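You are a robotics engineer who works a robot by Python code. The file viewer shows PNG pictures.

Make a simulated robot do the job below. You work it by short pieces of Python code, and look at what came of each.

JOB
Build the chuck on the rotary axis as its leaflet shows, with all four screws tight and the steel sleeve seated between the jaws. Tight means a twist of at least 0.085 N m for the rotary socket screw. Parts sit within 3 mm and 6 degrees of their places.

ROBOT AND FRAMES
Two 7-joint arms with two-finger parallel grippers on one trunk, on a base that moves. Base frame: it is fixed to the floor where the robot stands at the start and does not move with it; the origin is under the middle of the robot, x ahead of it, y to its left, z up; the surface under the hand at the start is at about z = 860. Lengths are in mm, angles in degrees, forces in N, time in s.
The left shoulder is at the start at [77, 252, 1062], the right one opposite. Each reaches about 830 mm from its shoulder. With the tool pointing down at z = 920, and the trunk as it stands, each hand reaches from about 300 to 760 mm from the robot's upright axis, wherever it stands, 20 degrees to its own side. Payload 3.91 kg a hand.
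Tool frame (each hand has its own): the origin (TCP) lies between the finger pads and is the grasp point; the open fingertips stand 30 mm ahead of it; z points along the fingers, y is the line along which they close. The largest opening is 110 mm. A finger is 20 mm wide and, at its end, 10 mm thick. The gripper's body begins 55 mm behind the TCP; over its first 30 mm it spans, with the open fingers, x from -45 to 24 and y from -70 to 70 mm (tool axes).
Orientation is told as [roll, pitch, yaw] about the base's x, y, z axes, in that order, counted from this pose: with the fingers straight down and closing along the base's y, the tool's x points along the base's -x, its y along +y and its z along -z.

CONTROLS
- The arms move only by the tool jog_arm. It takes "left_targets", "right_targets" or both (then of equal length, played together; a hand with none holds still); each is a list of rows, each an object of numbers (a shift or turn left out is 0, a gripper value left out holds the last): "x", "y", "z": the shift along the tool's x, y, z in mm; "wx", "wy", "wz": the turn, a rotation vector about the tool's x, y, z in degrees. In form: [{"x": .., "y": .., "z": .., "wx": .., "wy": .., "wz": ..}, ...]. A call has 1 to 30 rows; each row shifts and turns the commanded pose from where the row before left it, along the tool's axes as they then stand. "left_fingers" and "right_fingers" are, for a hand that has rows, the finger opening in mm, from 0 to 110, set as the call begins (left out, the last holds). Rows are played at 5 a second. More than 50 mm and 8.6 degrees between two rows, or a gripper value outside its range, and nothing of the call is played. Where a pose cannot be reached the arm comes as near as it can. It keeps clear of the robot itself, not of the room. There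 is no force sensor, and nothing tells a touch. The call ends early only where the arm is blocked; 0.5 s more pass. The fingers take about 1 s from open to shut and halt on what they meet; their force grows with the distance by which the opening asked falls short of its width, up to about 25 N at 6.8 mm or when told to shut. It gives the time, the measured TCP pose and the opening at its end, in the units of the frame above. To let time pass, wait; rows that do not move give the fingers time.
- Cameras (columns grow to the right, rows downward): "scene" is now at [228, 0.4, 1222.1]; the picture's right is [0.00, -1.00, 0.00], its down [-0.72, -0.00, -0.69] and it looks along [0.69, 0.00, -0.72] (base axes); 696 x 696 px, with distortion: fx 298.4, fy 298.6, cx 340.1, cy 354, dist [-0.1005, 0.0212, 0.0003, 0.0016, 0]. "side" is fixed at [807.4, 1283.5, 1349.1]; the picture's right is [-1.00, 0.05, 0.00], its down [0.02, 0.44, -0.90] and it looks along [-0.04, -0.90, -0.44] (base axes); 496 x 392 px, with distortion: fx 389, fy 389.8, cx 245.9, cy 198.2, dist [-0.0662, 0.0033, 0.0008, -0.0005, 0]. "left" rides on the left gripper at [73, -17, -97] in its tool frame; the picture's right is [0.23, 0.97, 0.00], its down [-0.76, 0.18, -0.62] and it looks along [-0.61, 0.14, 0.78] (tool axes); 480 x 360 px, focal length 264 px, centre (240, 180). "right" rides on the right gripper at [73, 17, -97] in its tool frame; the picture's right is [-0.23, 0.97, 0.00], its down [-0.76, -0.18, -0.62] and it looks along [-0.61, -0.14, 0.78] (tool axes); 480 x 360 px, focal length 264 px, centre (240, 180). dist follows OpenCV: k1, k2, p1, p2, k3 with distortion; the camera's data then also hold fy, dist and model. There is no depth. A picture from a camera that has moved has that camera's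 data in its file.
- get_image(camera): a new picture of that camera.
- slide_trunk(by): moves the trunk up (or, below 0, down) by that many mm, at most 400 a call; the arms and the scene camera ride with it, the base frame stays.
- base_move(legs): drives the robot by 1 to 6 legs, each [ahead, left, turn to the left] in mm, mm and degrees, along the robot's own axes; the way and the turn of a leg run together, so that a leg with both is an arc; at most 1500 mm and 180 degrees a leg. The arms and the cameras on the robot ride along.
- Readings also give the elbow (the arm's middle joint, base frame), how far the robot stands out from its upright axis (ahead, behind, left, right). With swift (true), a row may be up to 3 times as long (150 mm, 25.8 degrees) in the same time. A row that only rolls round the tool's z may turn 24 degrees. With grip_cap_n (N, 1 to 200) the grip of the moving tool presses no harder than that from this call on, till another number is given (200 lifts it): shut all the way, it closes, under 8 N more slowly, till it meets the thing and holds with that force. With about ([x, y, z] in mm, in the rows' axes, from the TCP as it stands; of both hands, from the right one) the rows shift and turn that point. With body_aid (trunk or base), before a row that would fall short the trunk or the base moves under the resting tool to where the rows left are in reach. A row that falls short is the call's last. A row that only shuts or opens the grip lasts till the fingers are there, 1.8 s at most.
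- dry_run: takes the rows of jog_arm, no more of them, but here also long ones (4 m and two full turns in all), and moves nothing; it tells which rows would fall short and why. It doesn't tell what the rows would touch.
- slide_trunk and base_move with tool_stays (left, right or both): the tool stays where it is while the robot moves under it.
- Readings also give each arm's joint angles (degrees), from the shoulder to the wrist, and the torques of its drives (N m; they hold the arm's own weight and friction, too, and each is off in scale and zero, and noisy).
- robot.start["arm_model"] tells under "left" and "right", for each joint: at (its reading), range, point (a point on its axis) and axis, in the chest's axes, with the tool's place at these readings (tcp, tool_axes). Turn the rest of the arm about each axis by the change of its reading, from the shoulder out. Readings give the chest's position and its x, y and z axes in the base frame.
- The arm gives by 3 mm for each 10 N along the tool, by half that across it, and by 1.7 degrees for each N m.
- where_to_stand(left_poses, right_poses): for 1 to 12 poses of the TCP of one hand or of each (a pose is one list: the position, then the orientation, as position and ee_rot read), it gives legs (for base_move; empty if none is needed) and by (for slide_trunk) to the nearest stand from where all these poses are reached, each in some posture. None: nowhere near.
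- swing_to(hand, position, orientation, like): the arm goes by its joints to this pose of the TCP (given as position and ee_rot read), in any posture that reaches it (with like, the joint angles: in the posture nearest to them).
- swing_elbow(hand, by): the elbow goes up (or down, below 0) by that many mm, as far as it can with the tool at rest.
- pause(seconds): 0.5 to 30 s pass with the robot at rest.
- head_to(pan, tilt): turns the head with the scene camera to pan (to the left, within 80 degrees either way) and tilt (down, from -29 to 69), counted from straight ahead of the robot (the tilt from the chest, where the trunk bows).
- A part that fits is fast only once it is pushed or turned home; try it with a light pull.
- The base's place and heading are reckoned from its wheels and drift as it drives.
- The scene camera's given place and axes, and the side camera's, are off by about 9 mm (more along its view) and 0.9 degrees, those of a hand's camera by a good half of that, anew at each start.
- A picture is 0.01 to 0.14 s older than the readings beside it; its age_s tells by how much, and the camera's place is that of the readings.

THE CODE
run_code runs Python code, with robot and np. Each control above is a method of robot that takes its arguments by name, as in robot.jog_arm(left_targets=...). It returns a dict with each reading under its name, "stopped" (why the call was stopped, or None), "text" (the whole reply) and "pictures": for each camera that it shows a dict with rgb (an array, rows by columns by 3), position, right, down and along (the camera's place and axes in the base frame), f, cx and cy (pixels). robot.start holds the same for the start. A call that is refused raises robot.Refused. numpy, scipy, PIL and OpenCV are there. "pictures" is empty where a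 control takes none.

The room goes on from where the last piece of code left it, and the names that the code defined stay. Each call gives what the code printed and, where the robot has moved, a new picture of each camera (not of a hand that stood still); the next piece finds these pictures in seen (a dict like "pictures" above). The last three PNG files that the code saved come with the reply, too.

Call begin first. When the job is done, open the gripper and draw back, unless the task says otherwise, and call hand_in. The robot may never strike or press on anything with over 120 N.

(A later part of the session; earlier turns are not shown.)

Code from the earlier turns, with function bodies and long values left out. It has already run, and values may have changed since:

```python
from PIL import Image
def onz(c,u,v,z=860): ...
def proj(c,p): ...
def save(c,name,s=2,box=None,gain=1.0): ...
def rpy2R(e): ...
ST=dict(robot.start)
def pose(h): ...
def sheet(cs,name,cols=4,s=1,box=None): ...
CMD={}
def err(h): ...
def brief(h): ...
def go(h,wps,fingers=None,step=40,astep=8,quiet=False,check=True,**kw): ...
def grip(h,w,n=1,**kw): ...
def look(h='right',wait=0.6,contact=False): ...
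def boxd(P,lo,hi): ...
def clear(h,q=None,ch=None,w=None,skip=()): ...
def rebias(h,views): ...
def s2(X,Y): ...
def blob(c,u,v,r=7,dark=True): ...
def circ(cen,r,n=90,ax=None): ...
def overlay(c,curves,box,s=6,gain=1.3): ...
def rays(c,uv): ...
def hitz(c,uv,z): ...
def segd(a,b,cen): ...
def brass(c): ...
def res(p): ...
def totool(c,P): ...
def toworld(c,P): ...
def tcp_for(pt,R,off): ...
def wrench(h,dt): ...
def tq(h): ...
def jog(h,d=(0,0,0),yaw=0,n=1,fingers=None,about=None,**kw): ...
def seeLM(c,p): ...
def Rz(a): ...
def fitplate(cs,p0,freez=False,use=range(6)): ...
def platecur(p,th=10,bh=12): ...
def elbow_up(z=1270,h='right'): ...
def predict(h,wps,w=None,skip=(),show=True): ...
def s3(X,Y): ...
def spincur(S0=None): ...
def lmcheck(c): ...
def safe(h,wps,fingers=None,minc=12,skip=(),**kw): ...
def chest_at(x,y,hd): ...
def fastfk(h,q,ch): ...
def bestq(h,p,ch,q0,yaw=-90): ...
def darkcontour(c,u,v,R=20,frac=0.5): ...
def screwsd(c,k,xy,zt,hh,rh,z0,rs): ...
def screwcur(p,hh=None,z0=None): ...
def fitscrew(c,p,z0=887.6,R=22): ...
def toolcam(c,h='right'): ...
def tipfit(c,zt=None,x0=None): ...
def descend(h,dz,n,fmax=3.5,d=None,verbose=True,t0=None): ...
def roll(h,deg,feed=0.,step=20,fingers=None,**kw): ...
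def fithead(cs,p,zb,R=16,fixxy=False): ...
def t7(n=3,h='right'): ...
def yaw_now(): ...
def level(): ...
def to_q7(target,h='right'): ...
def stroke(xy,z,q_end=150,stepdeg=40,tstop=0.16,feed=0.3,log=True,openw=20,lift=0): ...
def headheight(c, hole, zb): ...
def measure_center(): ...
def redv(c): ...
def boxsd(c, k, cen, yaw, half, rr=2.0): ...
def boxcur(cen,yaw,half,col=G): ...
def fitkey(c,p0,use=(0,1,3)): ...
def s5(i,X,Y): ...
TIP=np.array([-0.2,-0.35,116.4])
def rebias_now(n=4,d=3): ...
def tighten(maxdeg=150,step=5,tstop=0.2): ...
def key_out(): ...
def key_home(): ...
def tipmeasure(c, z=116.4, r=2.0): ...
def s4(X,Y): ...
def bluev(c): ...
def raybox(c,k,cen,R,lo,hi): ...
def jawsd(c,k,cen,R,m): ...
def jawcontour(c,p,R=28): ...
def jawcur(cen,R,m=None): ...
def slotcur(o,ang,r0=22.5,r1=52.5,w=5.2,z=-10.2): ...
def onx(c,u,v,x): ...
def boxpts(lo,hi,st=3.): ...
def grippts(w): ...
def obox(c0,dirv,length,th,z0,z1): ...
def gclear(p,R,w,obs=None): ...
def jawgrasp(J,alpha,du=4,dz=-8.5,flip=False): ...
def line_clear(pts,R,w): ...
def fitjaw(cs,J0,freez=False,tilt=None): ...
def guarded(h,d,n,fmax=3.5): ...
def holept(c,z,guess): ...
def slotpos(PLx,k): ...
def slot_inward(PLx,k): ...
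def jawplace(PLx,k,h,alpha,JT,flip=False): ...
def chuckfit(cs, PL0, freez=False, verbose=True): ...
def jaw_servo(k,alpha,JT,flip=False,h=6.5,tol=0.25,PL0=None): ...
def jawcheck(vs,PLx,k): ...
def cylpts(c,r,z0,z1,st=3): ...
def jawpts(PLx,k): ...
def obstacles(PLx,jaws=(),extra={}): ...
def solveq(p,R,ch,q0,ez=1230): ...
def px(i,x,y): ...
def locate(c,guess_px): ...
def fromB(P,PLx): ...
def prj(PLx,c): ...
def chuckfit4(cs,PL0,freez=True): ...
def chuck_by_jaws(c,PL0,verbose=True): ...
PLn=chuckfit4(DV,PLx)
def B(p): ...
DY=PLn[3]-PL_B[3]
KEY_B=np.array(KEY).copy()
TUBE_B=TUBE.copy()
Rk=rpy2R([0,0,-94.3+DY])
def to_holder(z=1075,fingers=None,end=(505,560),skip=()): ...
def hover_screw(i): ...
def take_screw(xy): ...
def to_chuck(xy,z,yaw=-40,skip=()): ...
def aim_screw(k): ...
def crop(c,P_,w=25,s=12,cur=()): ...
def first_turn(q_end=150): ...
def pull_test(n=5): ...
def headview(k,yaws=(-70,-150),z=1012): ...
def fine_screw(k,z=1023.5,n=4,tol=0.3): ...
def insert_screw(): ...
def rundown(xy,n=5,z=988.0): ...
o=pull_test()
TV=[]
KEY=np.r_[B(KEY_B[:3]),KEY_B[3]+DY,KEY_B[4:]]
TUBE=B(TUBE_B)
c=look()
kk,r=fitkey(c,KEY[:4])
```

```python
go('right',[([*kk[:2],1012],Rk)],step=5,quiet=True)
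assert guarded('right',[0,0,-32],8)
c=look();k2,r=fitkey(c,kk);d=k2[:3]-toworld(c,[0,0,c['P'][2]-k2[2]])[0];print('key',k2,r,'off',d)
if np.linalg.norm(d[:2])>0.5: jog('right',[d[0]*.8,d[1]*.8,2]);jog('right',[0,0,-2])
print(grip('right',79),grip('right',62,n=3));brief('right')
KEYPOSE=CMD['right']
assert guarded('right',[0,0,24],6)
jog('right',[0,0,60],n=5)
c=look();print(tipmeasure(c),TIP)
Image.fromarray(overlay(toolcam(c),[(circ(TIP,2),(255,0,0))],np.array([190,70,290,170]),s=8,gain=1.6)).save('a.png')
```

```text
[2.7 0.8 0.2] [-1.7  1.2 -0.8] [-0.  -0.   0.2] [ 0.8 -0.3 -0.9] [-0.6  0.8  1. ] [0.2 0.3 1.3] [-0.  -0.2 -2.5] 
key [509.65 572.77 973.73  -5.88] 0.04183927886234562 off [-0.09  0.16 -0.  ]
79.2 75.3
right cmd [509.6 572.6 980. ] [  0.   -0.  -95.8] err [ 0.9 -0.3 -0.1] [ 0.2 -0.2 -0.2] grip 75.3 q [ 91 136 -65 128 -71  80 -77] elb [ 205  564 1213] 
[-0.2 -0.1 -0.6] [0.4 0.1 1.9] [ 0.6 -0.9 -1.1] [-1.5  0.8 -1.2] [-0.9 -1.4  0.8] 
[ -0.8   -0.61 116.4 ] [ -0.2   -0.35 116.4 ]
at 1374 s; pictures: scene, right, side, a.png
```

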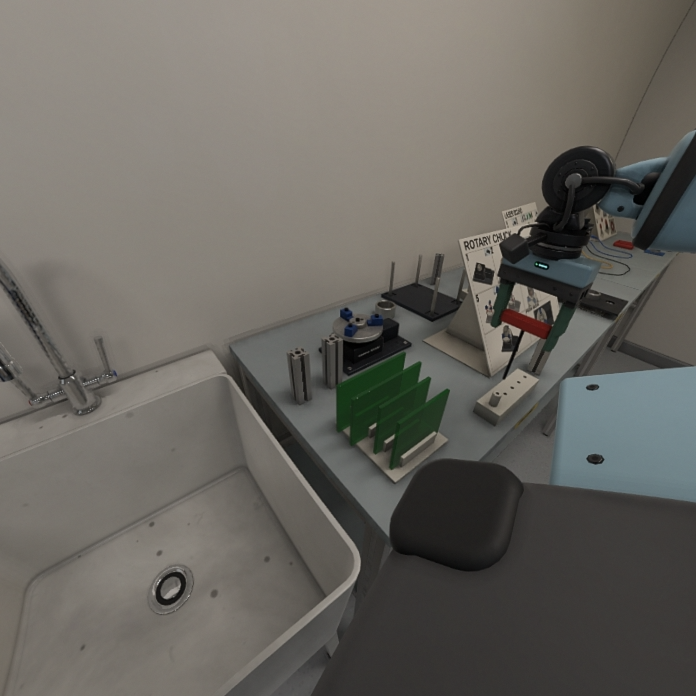

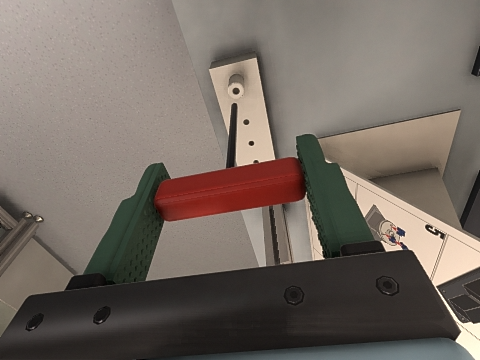

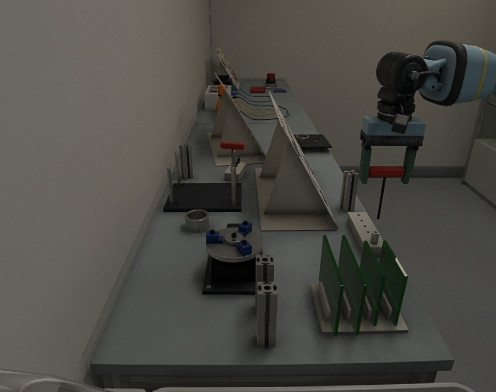

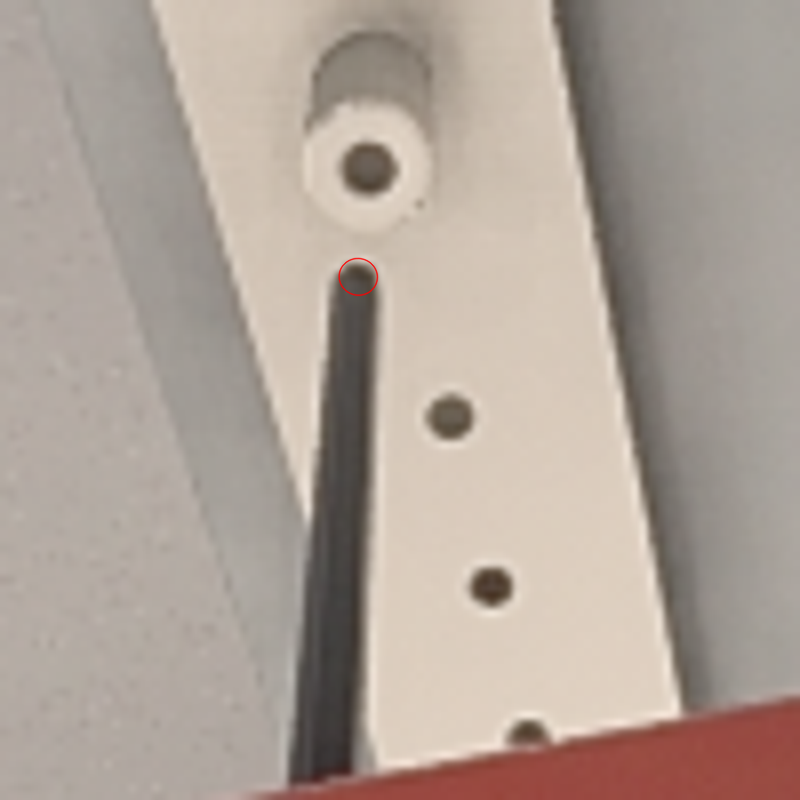

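```python
TIP=np.array([-0.6,-0.55,116.4])
TUBE=onz(c,*blob(c,*proj(c,TUBE),r=6),916.);print(TUBE)
safe('right',[([*kk[:2],1090],Rk),(B([610,605,1095]),Rk)],step=25,skip=['key'],quiet=True);elbow_up(1280)
safe('right',[(B([730,630,1100]),Rk)],step=25,skip=['key'],quiet=True);elbow_up(1265)
def head(k,PLx=None):
    PLx=PLn if PLx is None else PLx;return np.r_[slotpos(PLx,k)[:2],962.]
k=2;Rt=rpy2R([0,0,-70])
safe('right',[(tcp_for(head(k)+[0,0,24],Rt,TIP),Rt)],step=20,skip=['key'])
vs=rebias_now(d=2);c=look()
PLx=chuckfit(vs+[c],PLn);print(tipmeasure(c),toworld(c,TIP),head(k,PLx))
Image.fromarray(np.hstack([crop(c,head(k)+[0,0,8],w=25,s=14),crop(c,head(k)+[0,0,8],w=25,s=14,cur=[(circ(head(k,PLx),4.5),(0,255,0)),(circ(toworld(c,TIP)[0],2),(255,0,0))])])).save('a.png')
```

```text
[509.84 572.51 916.  ]
right cmd [ 798.8  577.4 1102.4] [  0.   0. -70.] err [ 0.4 -1.2  0.9] [0.2 0.1 0.1] grip 75.3 q [   7  126   11   64  -53   91 -112] elb [ 497  615 1266] 
bias [ 0.55 -1.16  0.62] [0.19 0.07 0.  ] [ 0.   0.2 -0. ]
chuck [824.58 610.69 948.  ] [('h0', [0.1, -0.3]), ('h2', [0.2, -0.1]), ('FR', [-0.0, 0.0]), ('h0', [0.0, -0.2]), ('h2', [0.2, 0.1]), ('FR', [0.1, 0.0]), ('h0', [-0.3, -0.1]), ('h2', [-0.2, 0.0]), ('FR', [-0.4, 0.1])] 15
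[ -0.59   1.99 116.4 ] [[798.98 575.99 986.48]] [798.52 576.55 962.  ]
at 1382 s; pictures: scene, right, side, a.png
```

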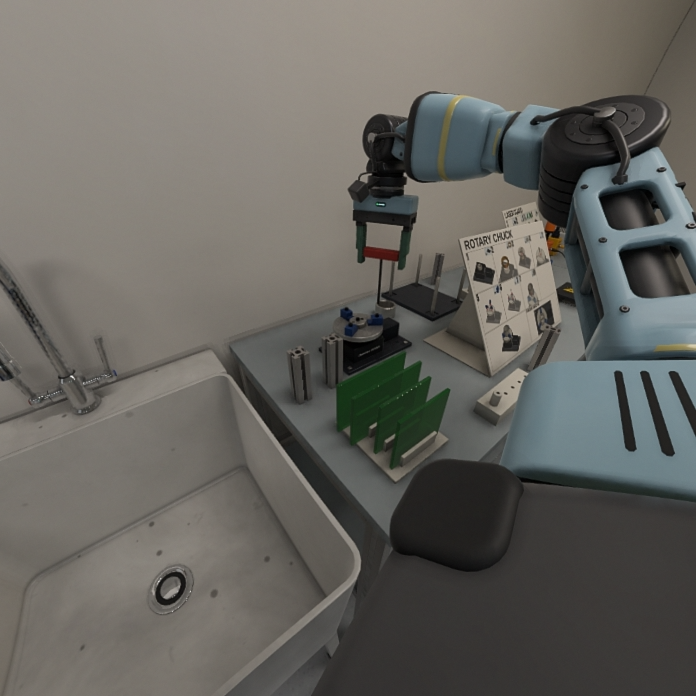

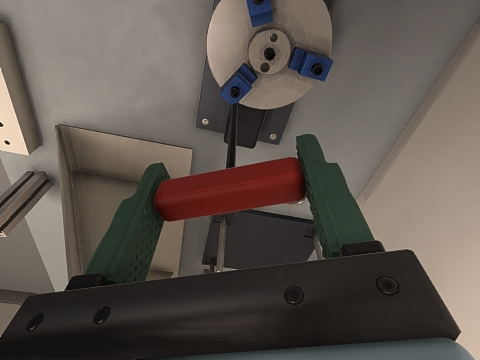

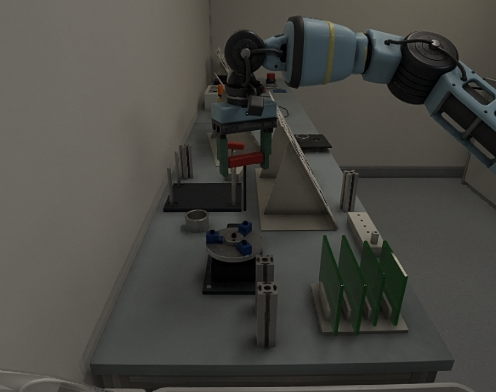

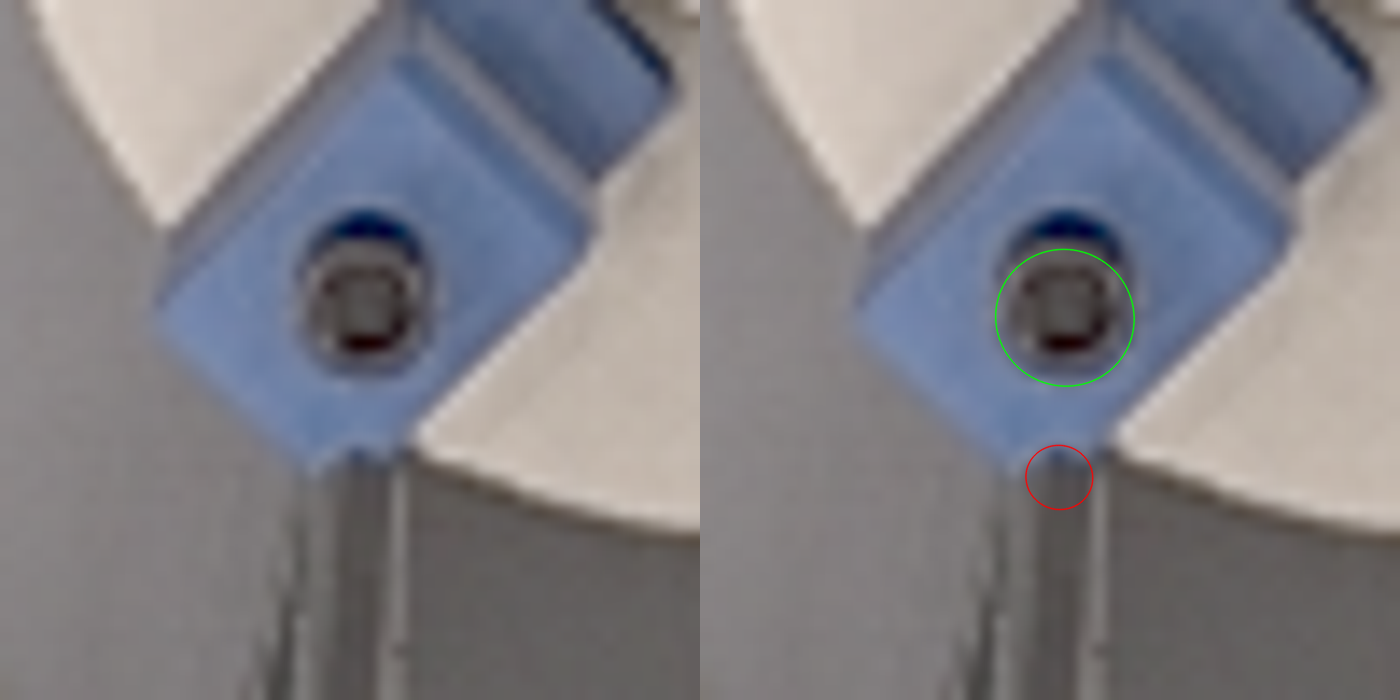

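```python
def headpt(c,k,z=959.):
    P_=np.r_[head(k)[:2],z];u,v=proj(c,P_);a=c['rgb'].astype(float);b=a[...,2]
    ys,xs=np.indices(b.shape);sc=264/np.linalg.norm(c['position']-P_)
    for _ in range(3):
        dd=np.hypot(xs-u,ys-v);hi=np.median(b[(dd>6.5*sc)&(dd<8*sc)]);lo=np.percentile(b[dd<4*sc],85)
        w=np.clip((hi-0.25*(hi-lo)-b)/(0.5*(hi-lo)),0,1)*(dd<6.6*sc);u,v=(xs*w).sum()/w.sum(),(ys*w).sum()/w.sum()
    return onz(c,u,v,z),w.sum()/sc**2
def aim_key(k,n=5,tol=0.3):
    for it in range(n):
        c=look();h,ar=headpt(c,k);d=(h-toworld(c,TIP)[0])[:2];print('head',h.round(2),round(ar),'off',d.round(2))
        if np.linalg.norm(d)<tol: break
        jog('right',[*(d*0.8),2]);jog('right',[0,0,-2])
    return c
go('right',[(CMD['right'][0],level())],quiet=True,check=False)
c=aim_key(k)
z=CMD['right'][0][2];jog('right',[0,0,1083-z],n=5);ca=look()
o=descend('right',1,10,fmax=3);cb=look(contact=True);print(toworld(cb,TIP))
Image.fromarray(np.hstack([crop(cc,head(k),w=20,s=15) for cc in(ca,cb)])).save('a.png')
```

```text
head [798.64 577.05 959.  ] 97 off [-0.34  1.05]
head [798.89 577.   959.  ] 98 off [0.34 0.29]
head [798.74 576.95 959.  ] 101 off [-0.37 -0.09]
head [798.29 576.83 959.  ] 103 off [-0.45 -0.09]
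head [798.78 576.8  959.  ] 99 off [0.81 0.1 ]
z1082.0 ez-0.0 F(0.0 0.0 0.0) | z1081.0 ez0.4 F(-0.1 0.0 -0.1) | z1080.0 ez-0.1 F(-0.0 0.1 0.1) | z1079.0 ez0.8 F(-1.4 -0.4 -0.1) | z1078.0 ez-0.5 F(0.3 0.1 0.1) | z1077.0 ez0.5 F(1.1 -0.4 1.0) | z1076.0 ez-0.2 F(-1.1 0.0 -0.1) | z1075.0 ez0.5 F(2.6 -1.3 1.9) | z1074.0 ez0.8 F(2.9 -2.0 0.3) | z1073.0 ez1.4 F(2.6 -0.6 -4.3) | contact

[[798.18 577.25 957.98]]
at 1399 s; pictures: scene, right, side, a.png
```

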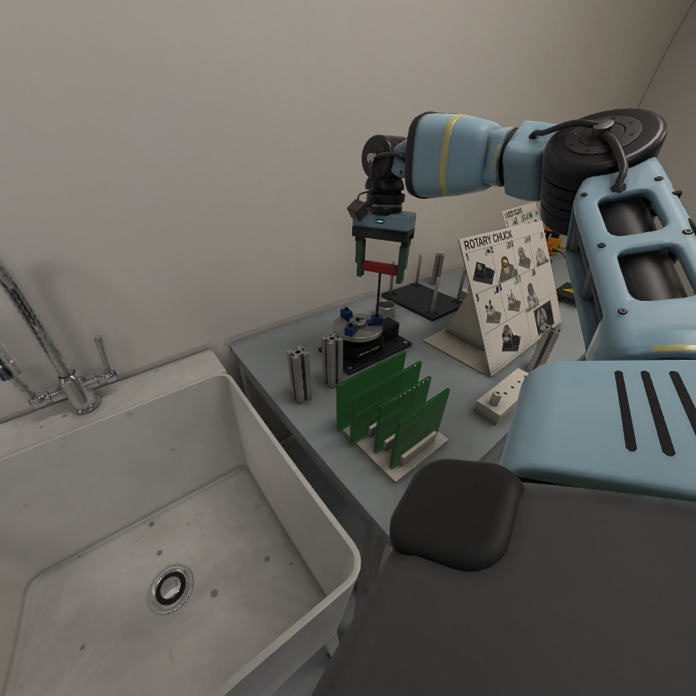

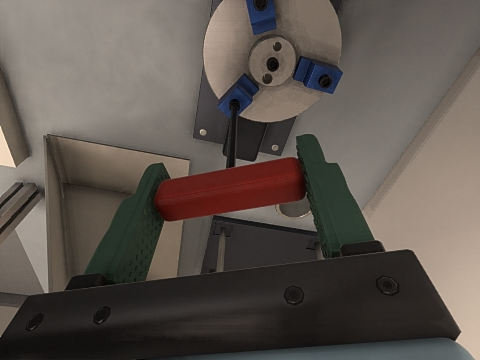

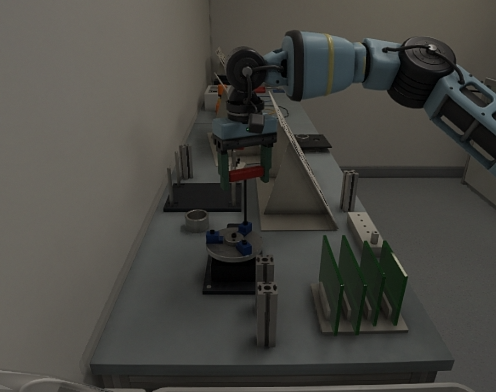

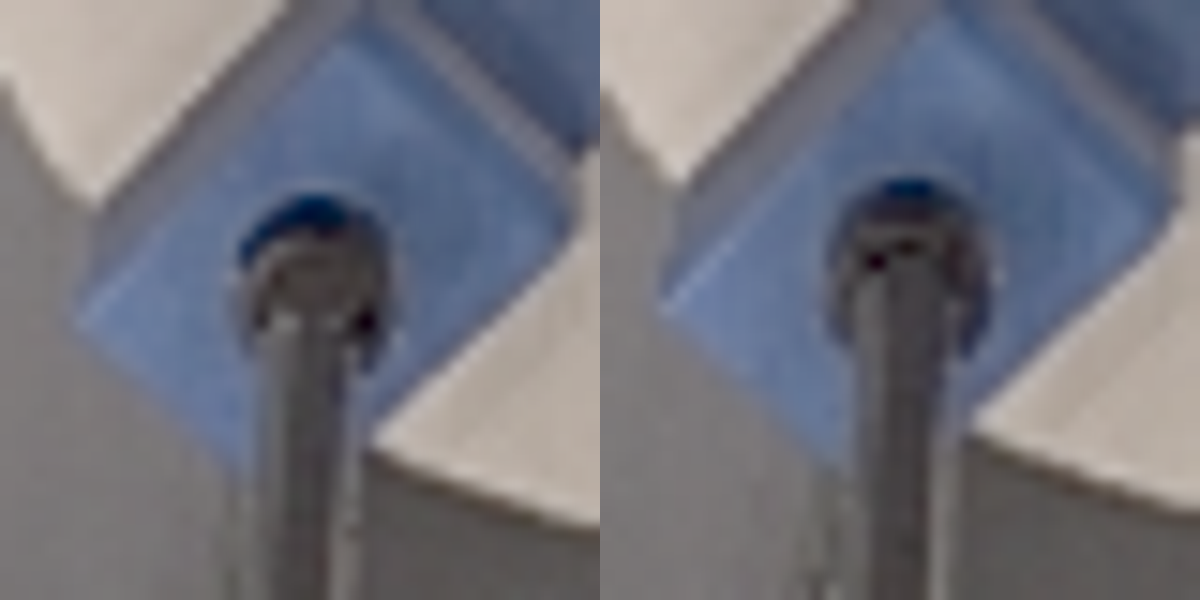

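```python
def key_tighten(tstop=0.29,maxdeg=170):
    L=[];tot=0
    while tot<maxdeg and ST['right_joint angles'][6]<150:
        st=5 if (not L or L[-1][1]<0.2) else 3
        roll('right',st,0.8*st/360);tot+=st;t=ST['right_joint torques'][6]
        L.append((tot,t,round(float(err('right')[1][2]),1),round(float(pose('right')[0][2]),1)))
        if len(L)>1 and t>tstop and L[-2][1]>tstop-0.05: break
    print(L);print('hold',t7(4));return tot
print('zero',t7(3))
key_tighten();brief('right')
```

```text
zero [0.05, 0.03, 0.03]
[(5, 0.24, 0.1, 1074.4), (8, 0.23, 0.4, 1075.1), (11, 0.2, 0.2, 1075.1), (14, 0.26, 0.2, 1075.1), (17, 0.24, 0.5, 1075.1), (20, 0.22, 0.1, 1075.1), (23, 0.24, 0.3, 1075.1), (26, 0.23, 0.1, 1075.1), (29, 0.26, 0.5, 1075.1), (32, 0.26, 0.3, 1075.1), (35, 0.3, 0.1, 1073.8)]
hold [0.3, 0.12, 0.08, 0.1]
right cmd [ 799.4  577.3 1072.9] [   0.    0. -105.] err [-0.2  0.4  0.9] [-0.4 -0.1 -0.1] grip 75.3 q [  8 127   5  68 -50  85 -77] elb [ 491  615 1270]
at 1406 s; pictures: scene, right, side
```

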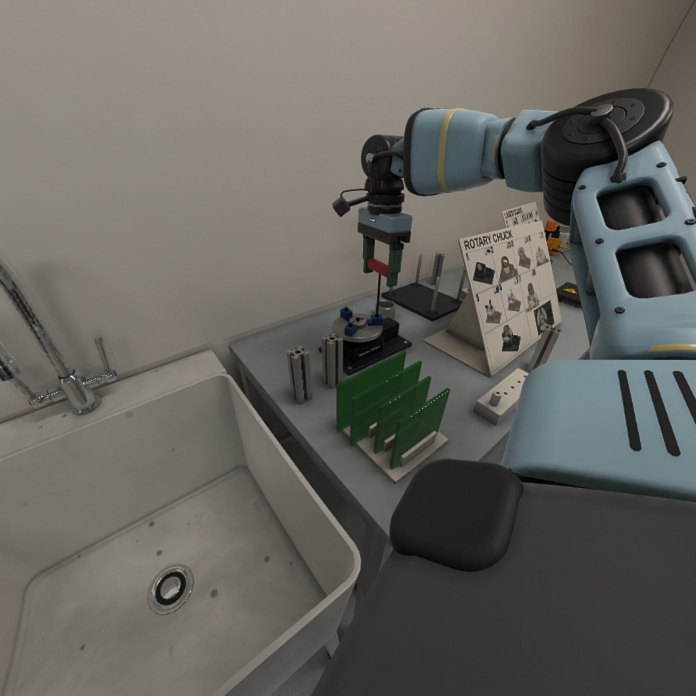

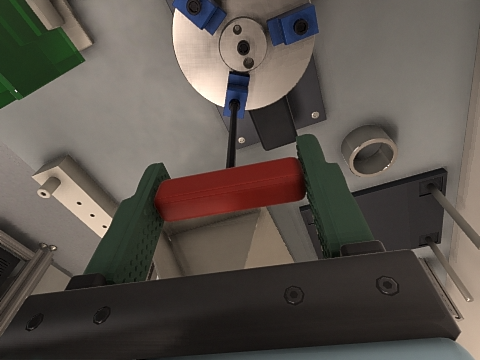

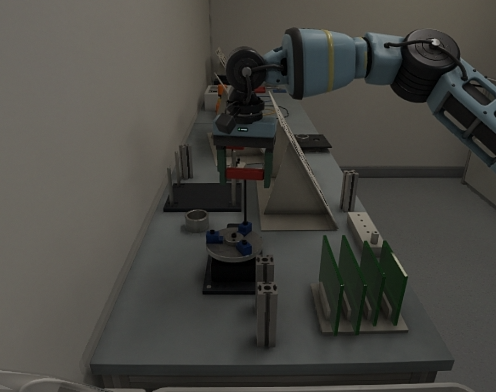

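```python
L=[]
for i in range(4):
    roll('right',3,0.007);L.append(ST['right_joint torques'][6])
print(L)
key_out();vs=[look()];brief('right')
safe('right',[(tcp_for(head(1)+[0,0,24],Rt,TIP),Rt)],step=15,skip=['key'])
vs=rebias_now(d=2);c=look()
PLx=chuckfit4(vs[:2]+[c],PLn,freez=False)
Image.fromarray(overlay(c,platecur(PLn)+[(circ(head(j),4.5),(0,255,0)) for j in range(3)],np.array([110,0,300,150]),s=6,gain=1.5)).save('a.png')
```

```text
[0.28, 0.29, 0.29, 0.32]
out: err [ 0.  -1.   0.3]
right cmd [ 799.4  577.3 1105.4] [   0.    0. -115.] err [ 0.3 -1.   0.6] [-0.  -0.3 -0.3] grip 75.3 q [  8 130   5  64 -48  88 -69] elb [ 492  623 1282] 
right cmd [ 867.6  606.1 1102.4] [  0.   0. -70.] err [ 0.9 -0.6  1.4] [-0.1 -0.1 -0.1] grip 75.3 q [ -14  136   20   42  -45   94 -118] elb [ 568  670 1251] 
bias [ 0.25 -0.47  0.45] [-0.02 -0.09 -0.12] [-0.07 -0.05  0.12]
chuck [824.52 610.11 948.   -97.51] [('h0', [-0.1, 0.4]), ('h2', [0.1, -0.3]), ('FR', [-0.3, 0.3]), ('h0', [-0.1, -0.5]), ('h2', [0.1, -0.9]), ('FR', [-0.3, -0.2]), ('h0', [-0.0, 0.6]), ('h2', [0.3, 0.1]), ('FR', [0.1, 0.4])]
at 1417 s; pictures: scene, right, side, a.png
```

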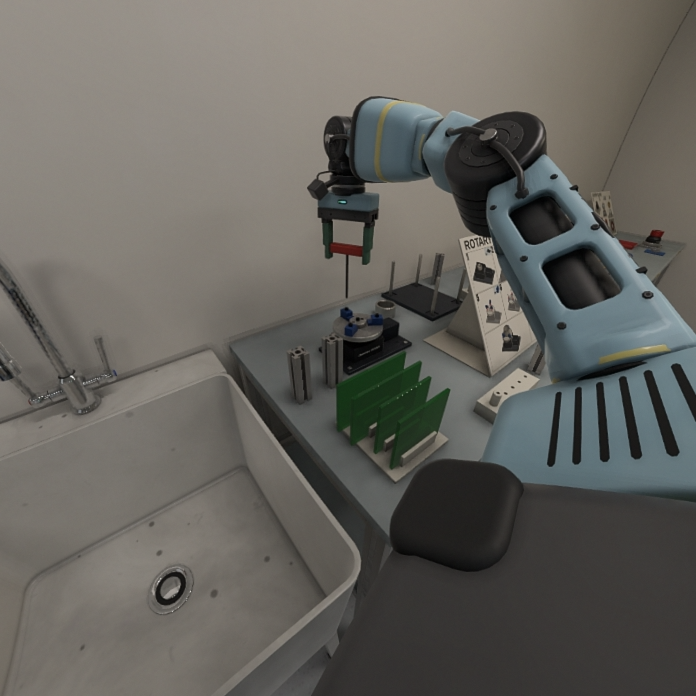

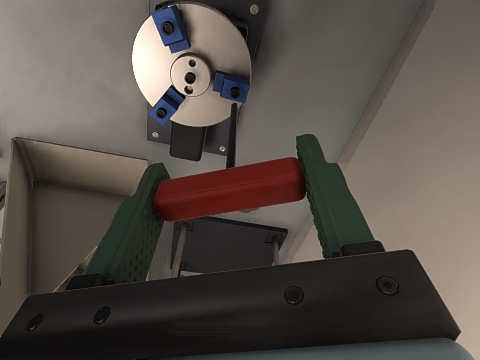

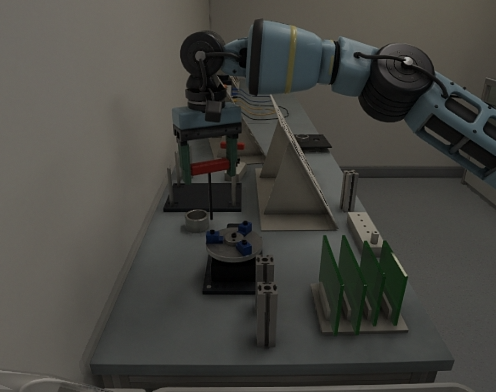

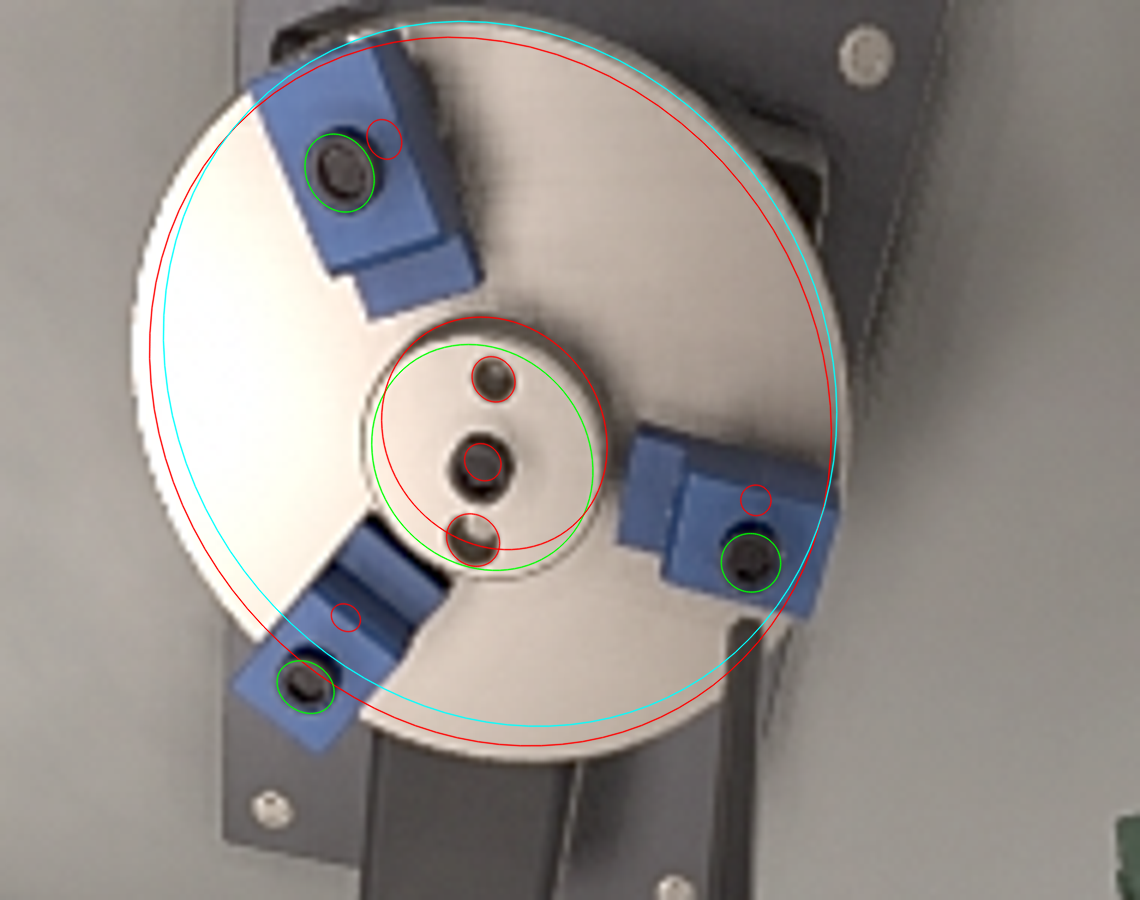

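```python
def key_in(k):
    go('right',[(CMD['right'][0],level())],quiet=True,check=False)
    c=aim_key(k,tol=0.35)
    z=CMD['right'][0][2];jog('right',[0,0,1083-z],n=5);ca=look()
    o=descend('right',1,12,fmax=3);cb=look(contact=True);print(toworld(cb,TIP))
    Image.fromarray(np.hstack([crop(cc,head(k),w=20,s=15) for cc in(ca,cb)])).save('a.png')
k=1;key_in(k)
```

```text
head [867.32 605.33 959.  ] 95 off [-0.25  0.43]
head [867.64 604.92 959.  ] 99 off [ 0.43 -0.17]
head [867.47 604.61 959.  ] 99 off [-0.16 -0.57]
head [867.86 604.81 959.  ] 96 off [ 0.34 -0.01]
z1082.0 ez-0.4 F(0.0 0.0 0.0) | z1081.0 ez0.5 F(0.2 -0.2 0.6) | z1080.0 ez-1.0 F(-0.1 0.3 -0.5) | z1079.0 ez-1.1 F(-0.0 0.3 -0.2) | z1078.0 ez-0.2 F(-0.0 0.3 -0.5) | z1077.0 ez-1.4 F(0.3 0.1 -0.6) | z1076.0 ez-0.4 F(-1.3 0.2 0.2) | z1075.0 ez0.6 F(-0.3 0.4 -0.3) | z1074.0 ez1.5 F(-1.2 0.8 -2.5) | z1073.0 ez2.5 F(-1.3 0.8 -5.2) | contact

[[866.7  604.7  958.65]]
at 1430 s; pictures: scene, right, side, a.png
```

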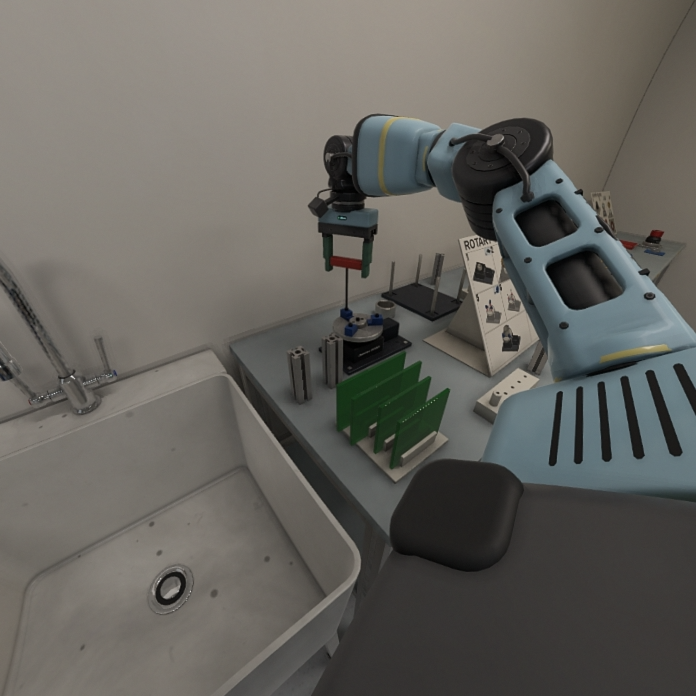

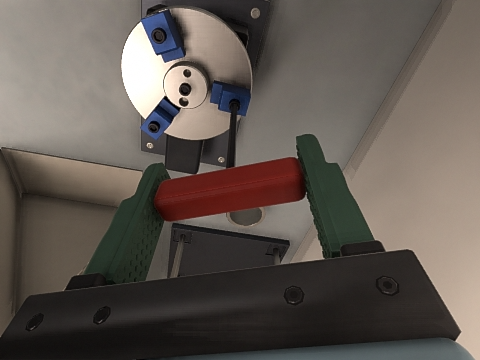

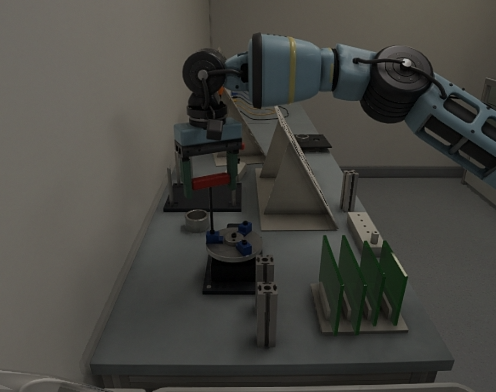

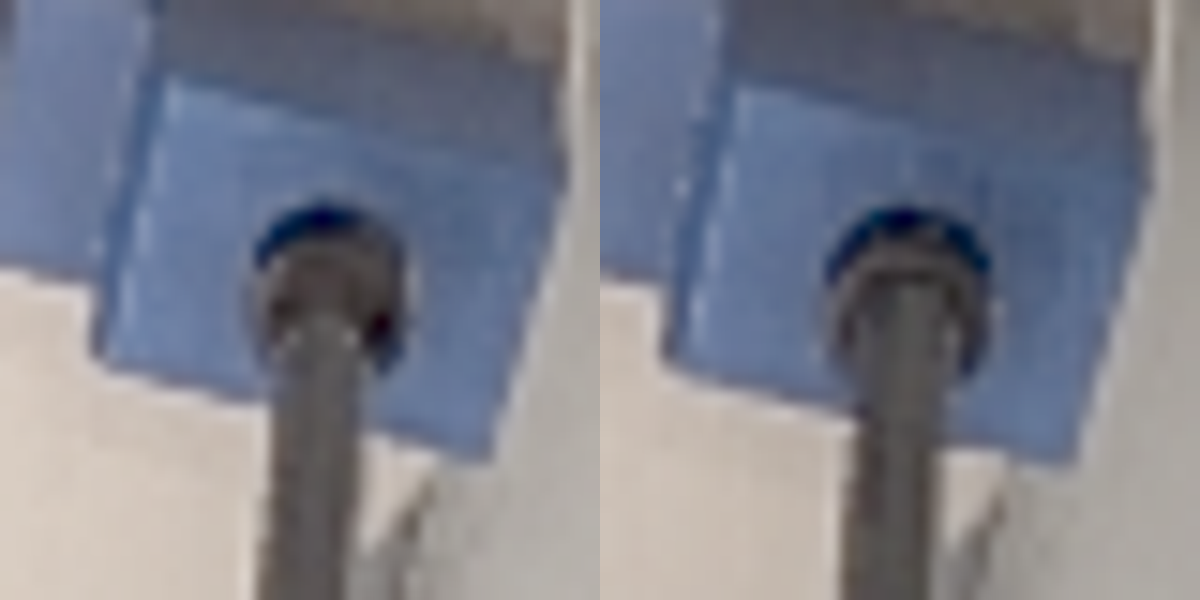

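```python
jog('right',[0,0,0.7]);print('zero',t7(3))
key_tighten(tstop=0.3);brief('right')
key_out()
k=0
safe('right',[(tcp_for(head(k)+[0,0,24],Rt,TIP),Rt)],step=15,skip=['key'])
vs=rebias_now(d=2)
```

```text
zero [0.05, 0.03, 0.04]
[(5, 0.07, -0.1, 1075.5), (10, 0.22, 0.3, 1075.5), (13, 0.24, 0.3, 1075.5), (16, 0.24, 0.1, 1075.5), (19, 0.22, 0.4, 1075.5), (22, 0.28, 0.2, 1075.5), (25, 0.24, 0.6, 1075.5), (28, 0.24, 0.5, 1075.5), (31, 0.27, 0.2, 1075.5), (34, 0.29, 0.3, 1075.5), (37, 0.3, 0.1, 1075.5), (40, 0.3, 0.3, 1075.4), (43, 0.31, 0.3, 1075.4)]
hold [0.31, 0.28, 0.25, 0.24]
right cmd [ 867.8  605.4 1073.6] [   0.     0.  -113.1] err [-0.6  0.4  1.8] [-0.1 -0.2  0. ] grip 75.3 q [-13 136  14  47 -41  88 -75] elb [ 565  667 1253] 
out: err [-1.   0.2  0.1]
right cmd [ 808.5  651.3 1102.4] [  0.   0. -70.] err [-0.5  0.2  0.4] [ 0.2 -0.2 -0.3] grip 75.3 q [   6  130   14   72  -51   88 -102] elb [ 500  632 1285] 
bias [-0.23 -0.3  -0.74] [ 0.17  0.04 -0.2 ] [-0.03  0.17  0.2 ]
at 1446 s; pictures: scene, right, side
```

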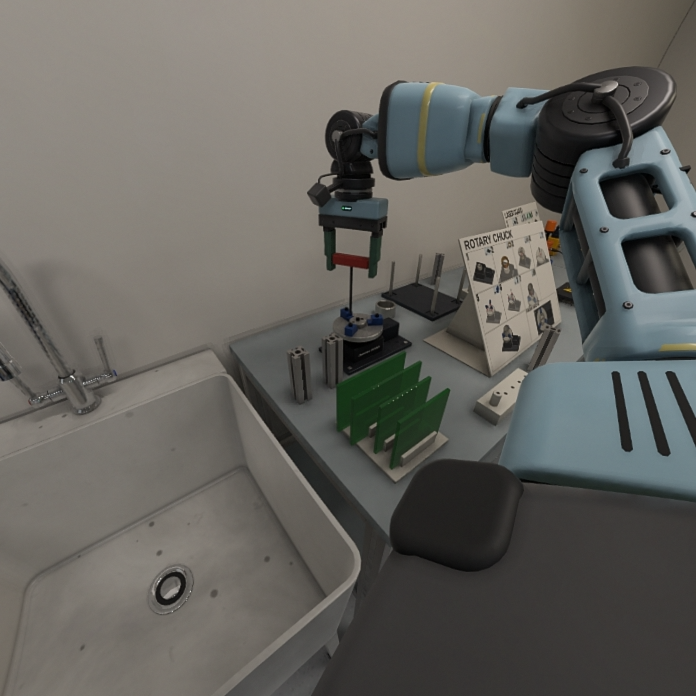

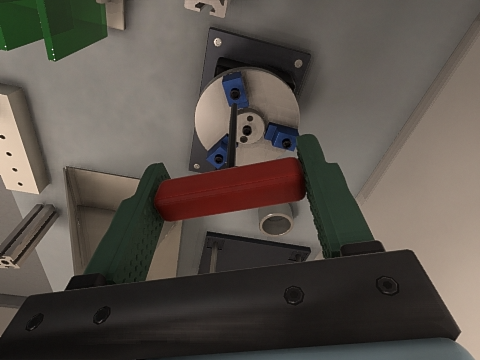

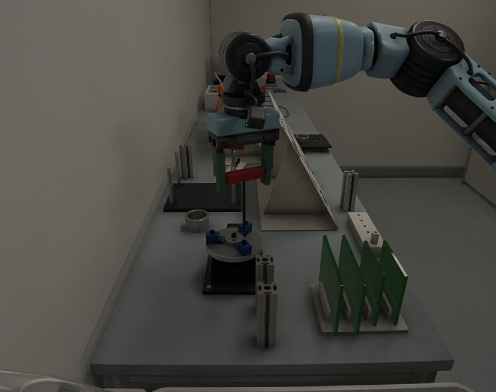

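```python
key_in(0)
```

```text
head [807.62 650.17 959.  ] 100 off [-0.11 -0.19]
z1082.0 ez0.5 F(0.0 0.0 0.0) | z1081.0 ez1.4 F(0.0 -0.1 0.5) | z1080.0 ez0.7 F(-0.0 0.2 -0.4) | z1079.0 ez1.2 F(-0.3 0.3 -0.4) | z1078.0 ez1.1 F(-0.1 0.4 -0.2) | z1077.0 ez2.0 F(0.8 0.0 -0.1) | z1076.0 ez0.4 F(-0.0 0.3 -0.3) | z1075.0 ez-0.3 F(1.5 0.2 1.3) | z1074.0 ez0.7 F(-0.3 0.8 0.5) | z1073.0 ez1.3 F(1.4 0.1 -0.6) | z1072.0 ez2.2 F(0.9 1.3 -5.2) | contact

[[809.1  649.97 957.82]]
at 1454 s; pictures: scene, right, side, a.png
```

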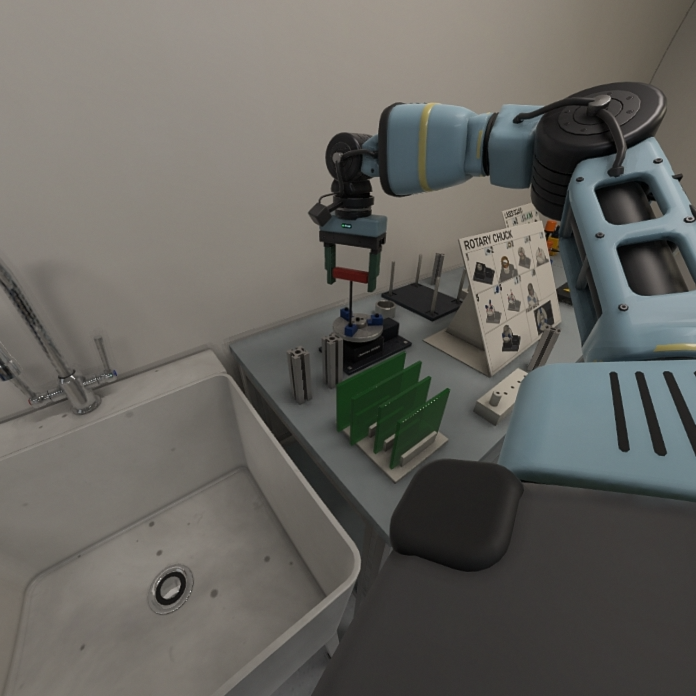

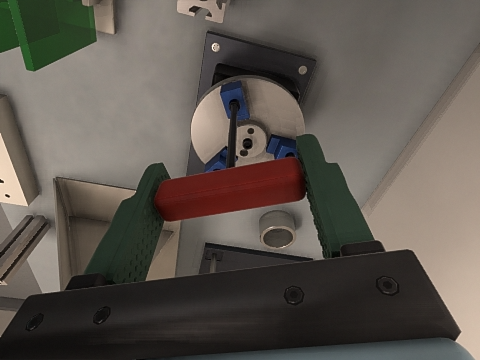

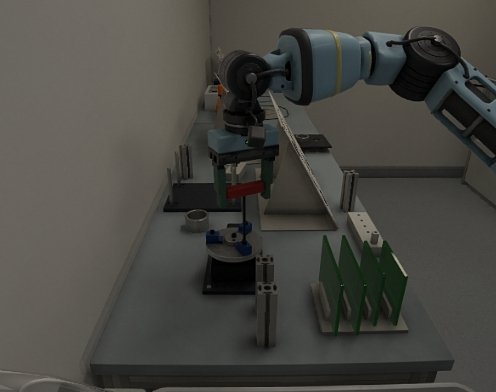

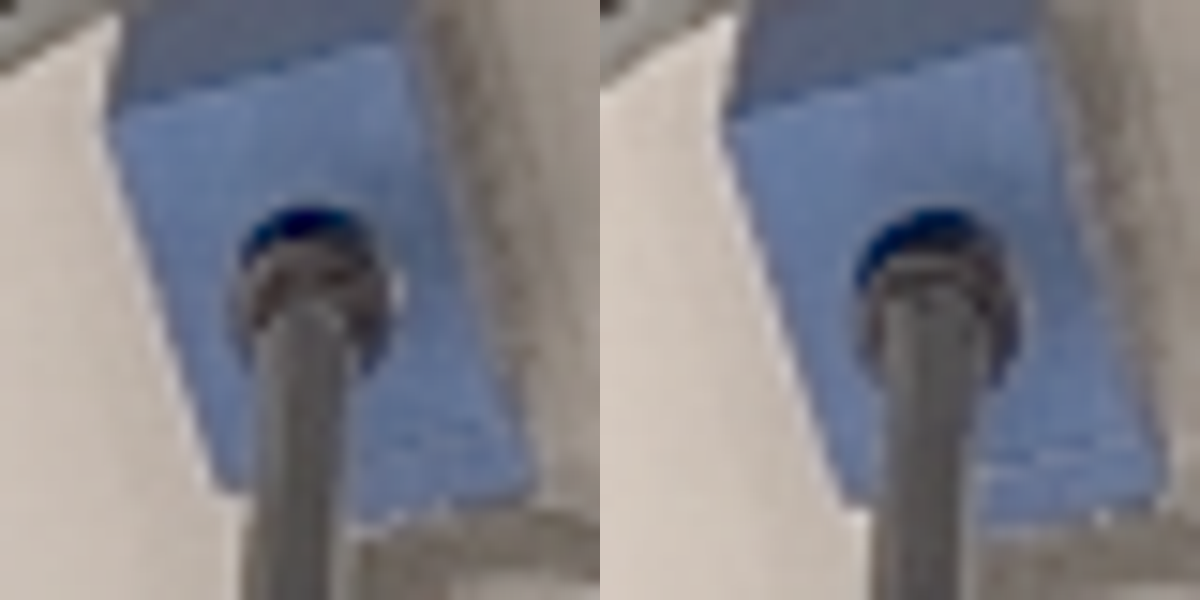

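```python
jog('right',[0,0,0.7]);print('zero',t7(3))
key_tighten(tstop=0.3);brief('right')
key_out()
z=CMD['right'][0][2]
safe('right',[([*CMD['right'][0][:2],max(z,1100)],Rk)],step=20,skip=['key'],quiet=True)
safe('right',[(B([730,630,1100]),Rk)],step=25,skip=['key'],quiet=True);elbow_up(1290)
safe('right',[(B([610,605,1090]),Rk)],step=25,skip=['key'],quiet=True);elbow_up(1280)
safe('right',[(tcp_for(TUBE+[0,0,28],Rk,TIP),Rk)],step=25,skip=['key'])
rebias_now(d=2);go('right',[(CMD['right'][0],Rk)],quiet=True,check=False)
c=look();tp=tipmeasure(c);p=onz(c,*blob(c,*proj(c,TUBE),r=6),916.);print('tip',tp,'tube',p,p-toworld(c,tp)[0])
Image.fromarray(overlay(toolcam(c),[(circ(tp,2),(255,0,0))],np.array([190,70,290,170]),s=8,gain=1.6)).save('a.png')
```

```text
zero [0.04, 0.04, 0.03]
[(5, 0.07, 0.2, 1074.2), (10, 0.09, 0.0, 1074.2), (15, 0.24, 0.4, 1075.4), (18, 0.26, 0.5, 1073.8), (21, 0.23, 0.8, 1073.8), (24, 0.25, 0.5, 1073.8), (27, 0.29, 0.4, 1073.8), (30, 0.25, 0.6, 1073.8), (33, 0.25, 0.7, 1073.8), (36, 0.3, 0.5, 1074.6), (39, 0.28, 0.9, 1075.4), (42, 0.28, 0.7, 1075.4), (45, 0.26, 0.7, 1075.3), (48, 0.31, 0.6, 1075.3)]
hold [0.31, 0.32, 0.28, 0.25]
right cmd [ 808.2  651.  1072.6] [   0.     0.  -118.2] err [ 0.6 -0.1  2.8] [-0.3 -0.5  0.5] grip 75.3 q [  7 134   6  76 -46  80 -56] elb [ 499  642 1295] 
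out: err [-0.4 -0.6 -0.6]
right cmd [ 510.4  573.1 1060.4] [  0.    0.  -95.8] err [-0.1  0.   0.3] [-0.3 -0.1  0.1] grip 75.3 q [ 88 138 -51 122 -62  91 -79] elb [ 203  573 1231] 
bias [-0.72 -0.46  0.85] [-0.31 -0.07  0.1 ] [-0.1 -0.3 -0.1]
tip [ -0.78  -0.66 116.4 ] tube [509.35 572.33 916.  ] [  0.27   0.62 -29.13]
at 1475 s; pictures: scene, right, side, a.png
```

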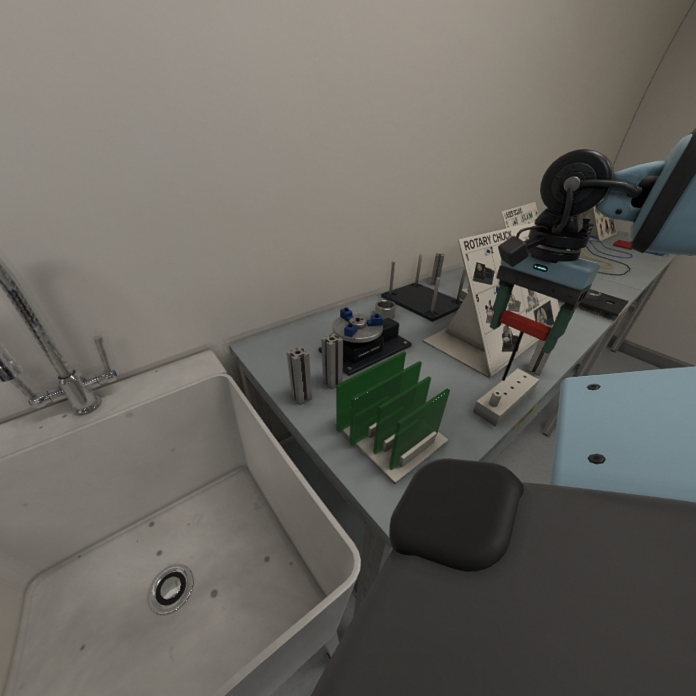

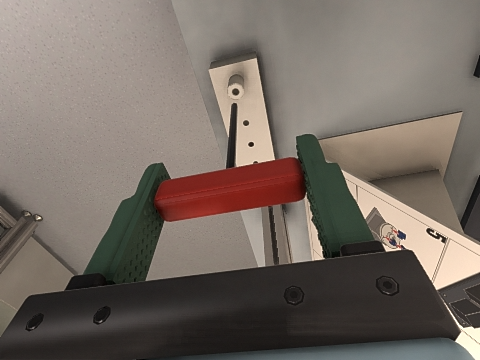

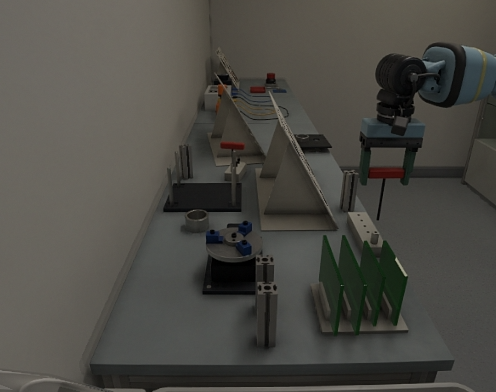

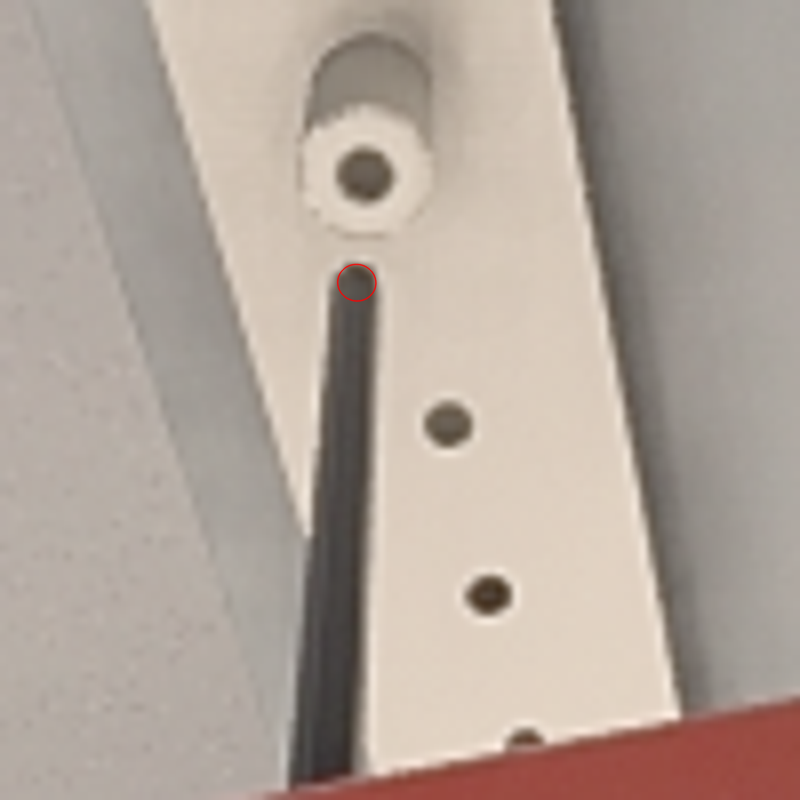

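```python
TIP=np.array([-0.4,-0.6,116.4])
jog('right',[0,0,-8],n=2)
for it in range(4):
    c=look();p=onz(c,*blob(c,*proj(c,TUBE),r=5),916.);d=(p-toworld(c,TIP)[0])[:2];print(p,d)
    if np.linalg.norm(d)<0.3: break
    jog('right',[*(d*0.8),2]);jog('right',[0,0,-2])
jog('right',[0,0,1036-CMD['right'][0][2]],n=5);ca=look()
o=descend('right',1,8,fmax=2.5);cb=look()
Image.fromarray(np.hstack([crop(cc,TUBE,w=20,s=15) for cc in(ca,cb)])).save('a.png')
```

```text
[509.4  572.89 916.  ] [0.48 0.53]
[509.26 572.54 916.  ] [-0.09 -0.26]
z1035.0 ez0.3 F(0.0 0.0 0.0) | z1034.0 ez0.7 F(-0.2 -0.2 0.0) | z1033.0 ez0.2 F(0.0 0.1 -0.1) | z1032.0 ez0.3 F(0.2 0.3 0.2) | z1031.0 ez0.4 F(-0.2 0.5 -0.2) | z1030.0 ez0.1 F(0.1 0.3 -0.2) | z1029.0 ez1.2 F(0.1 0.1 1.1) | z1028.0 ez0.9 F(-0.2 0.2 0.1) |
at 1484 s; pictures: scene, right, side, a.png
```

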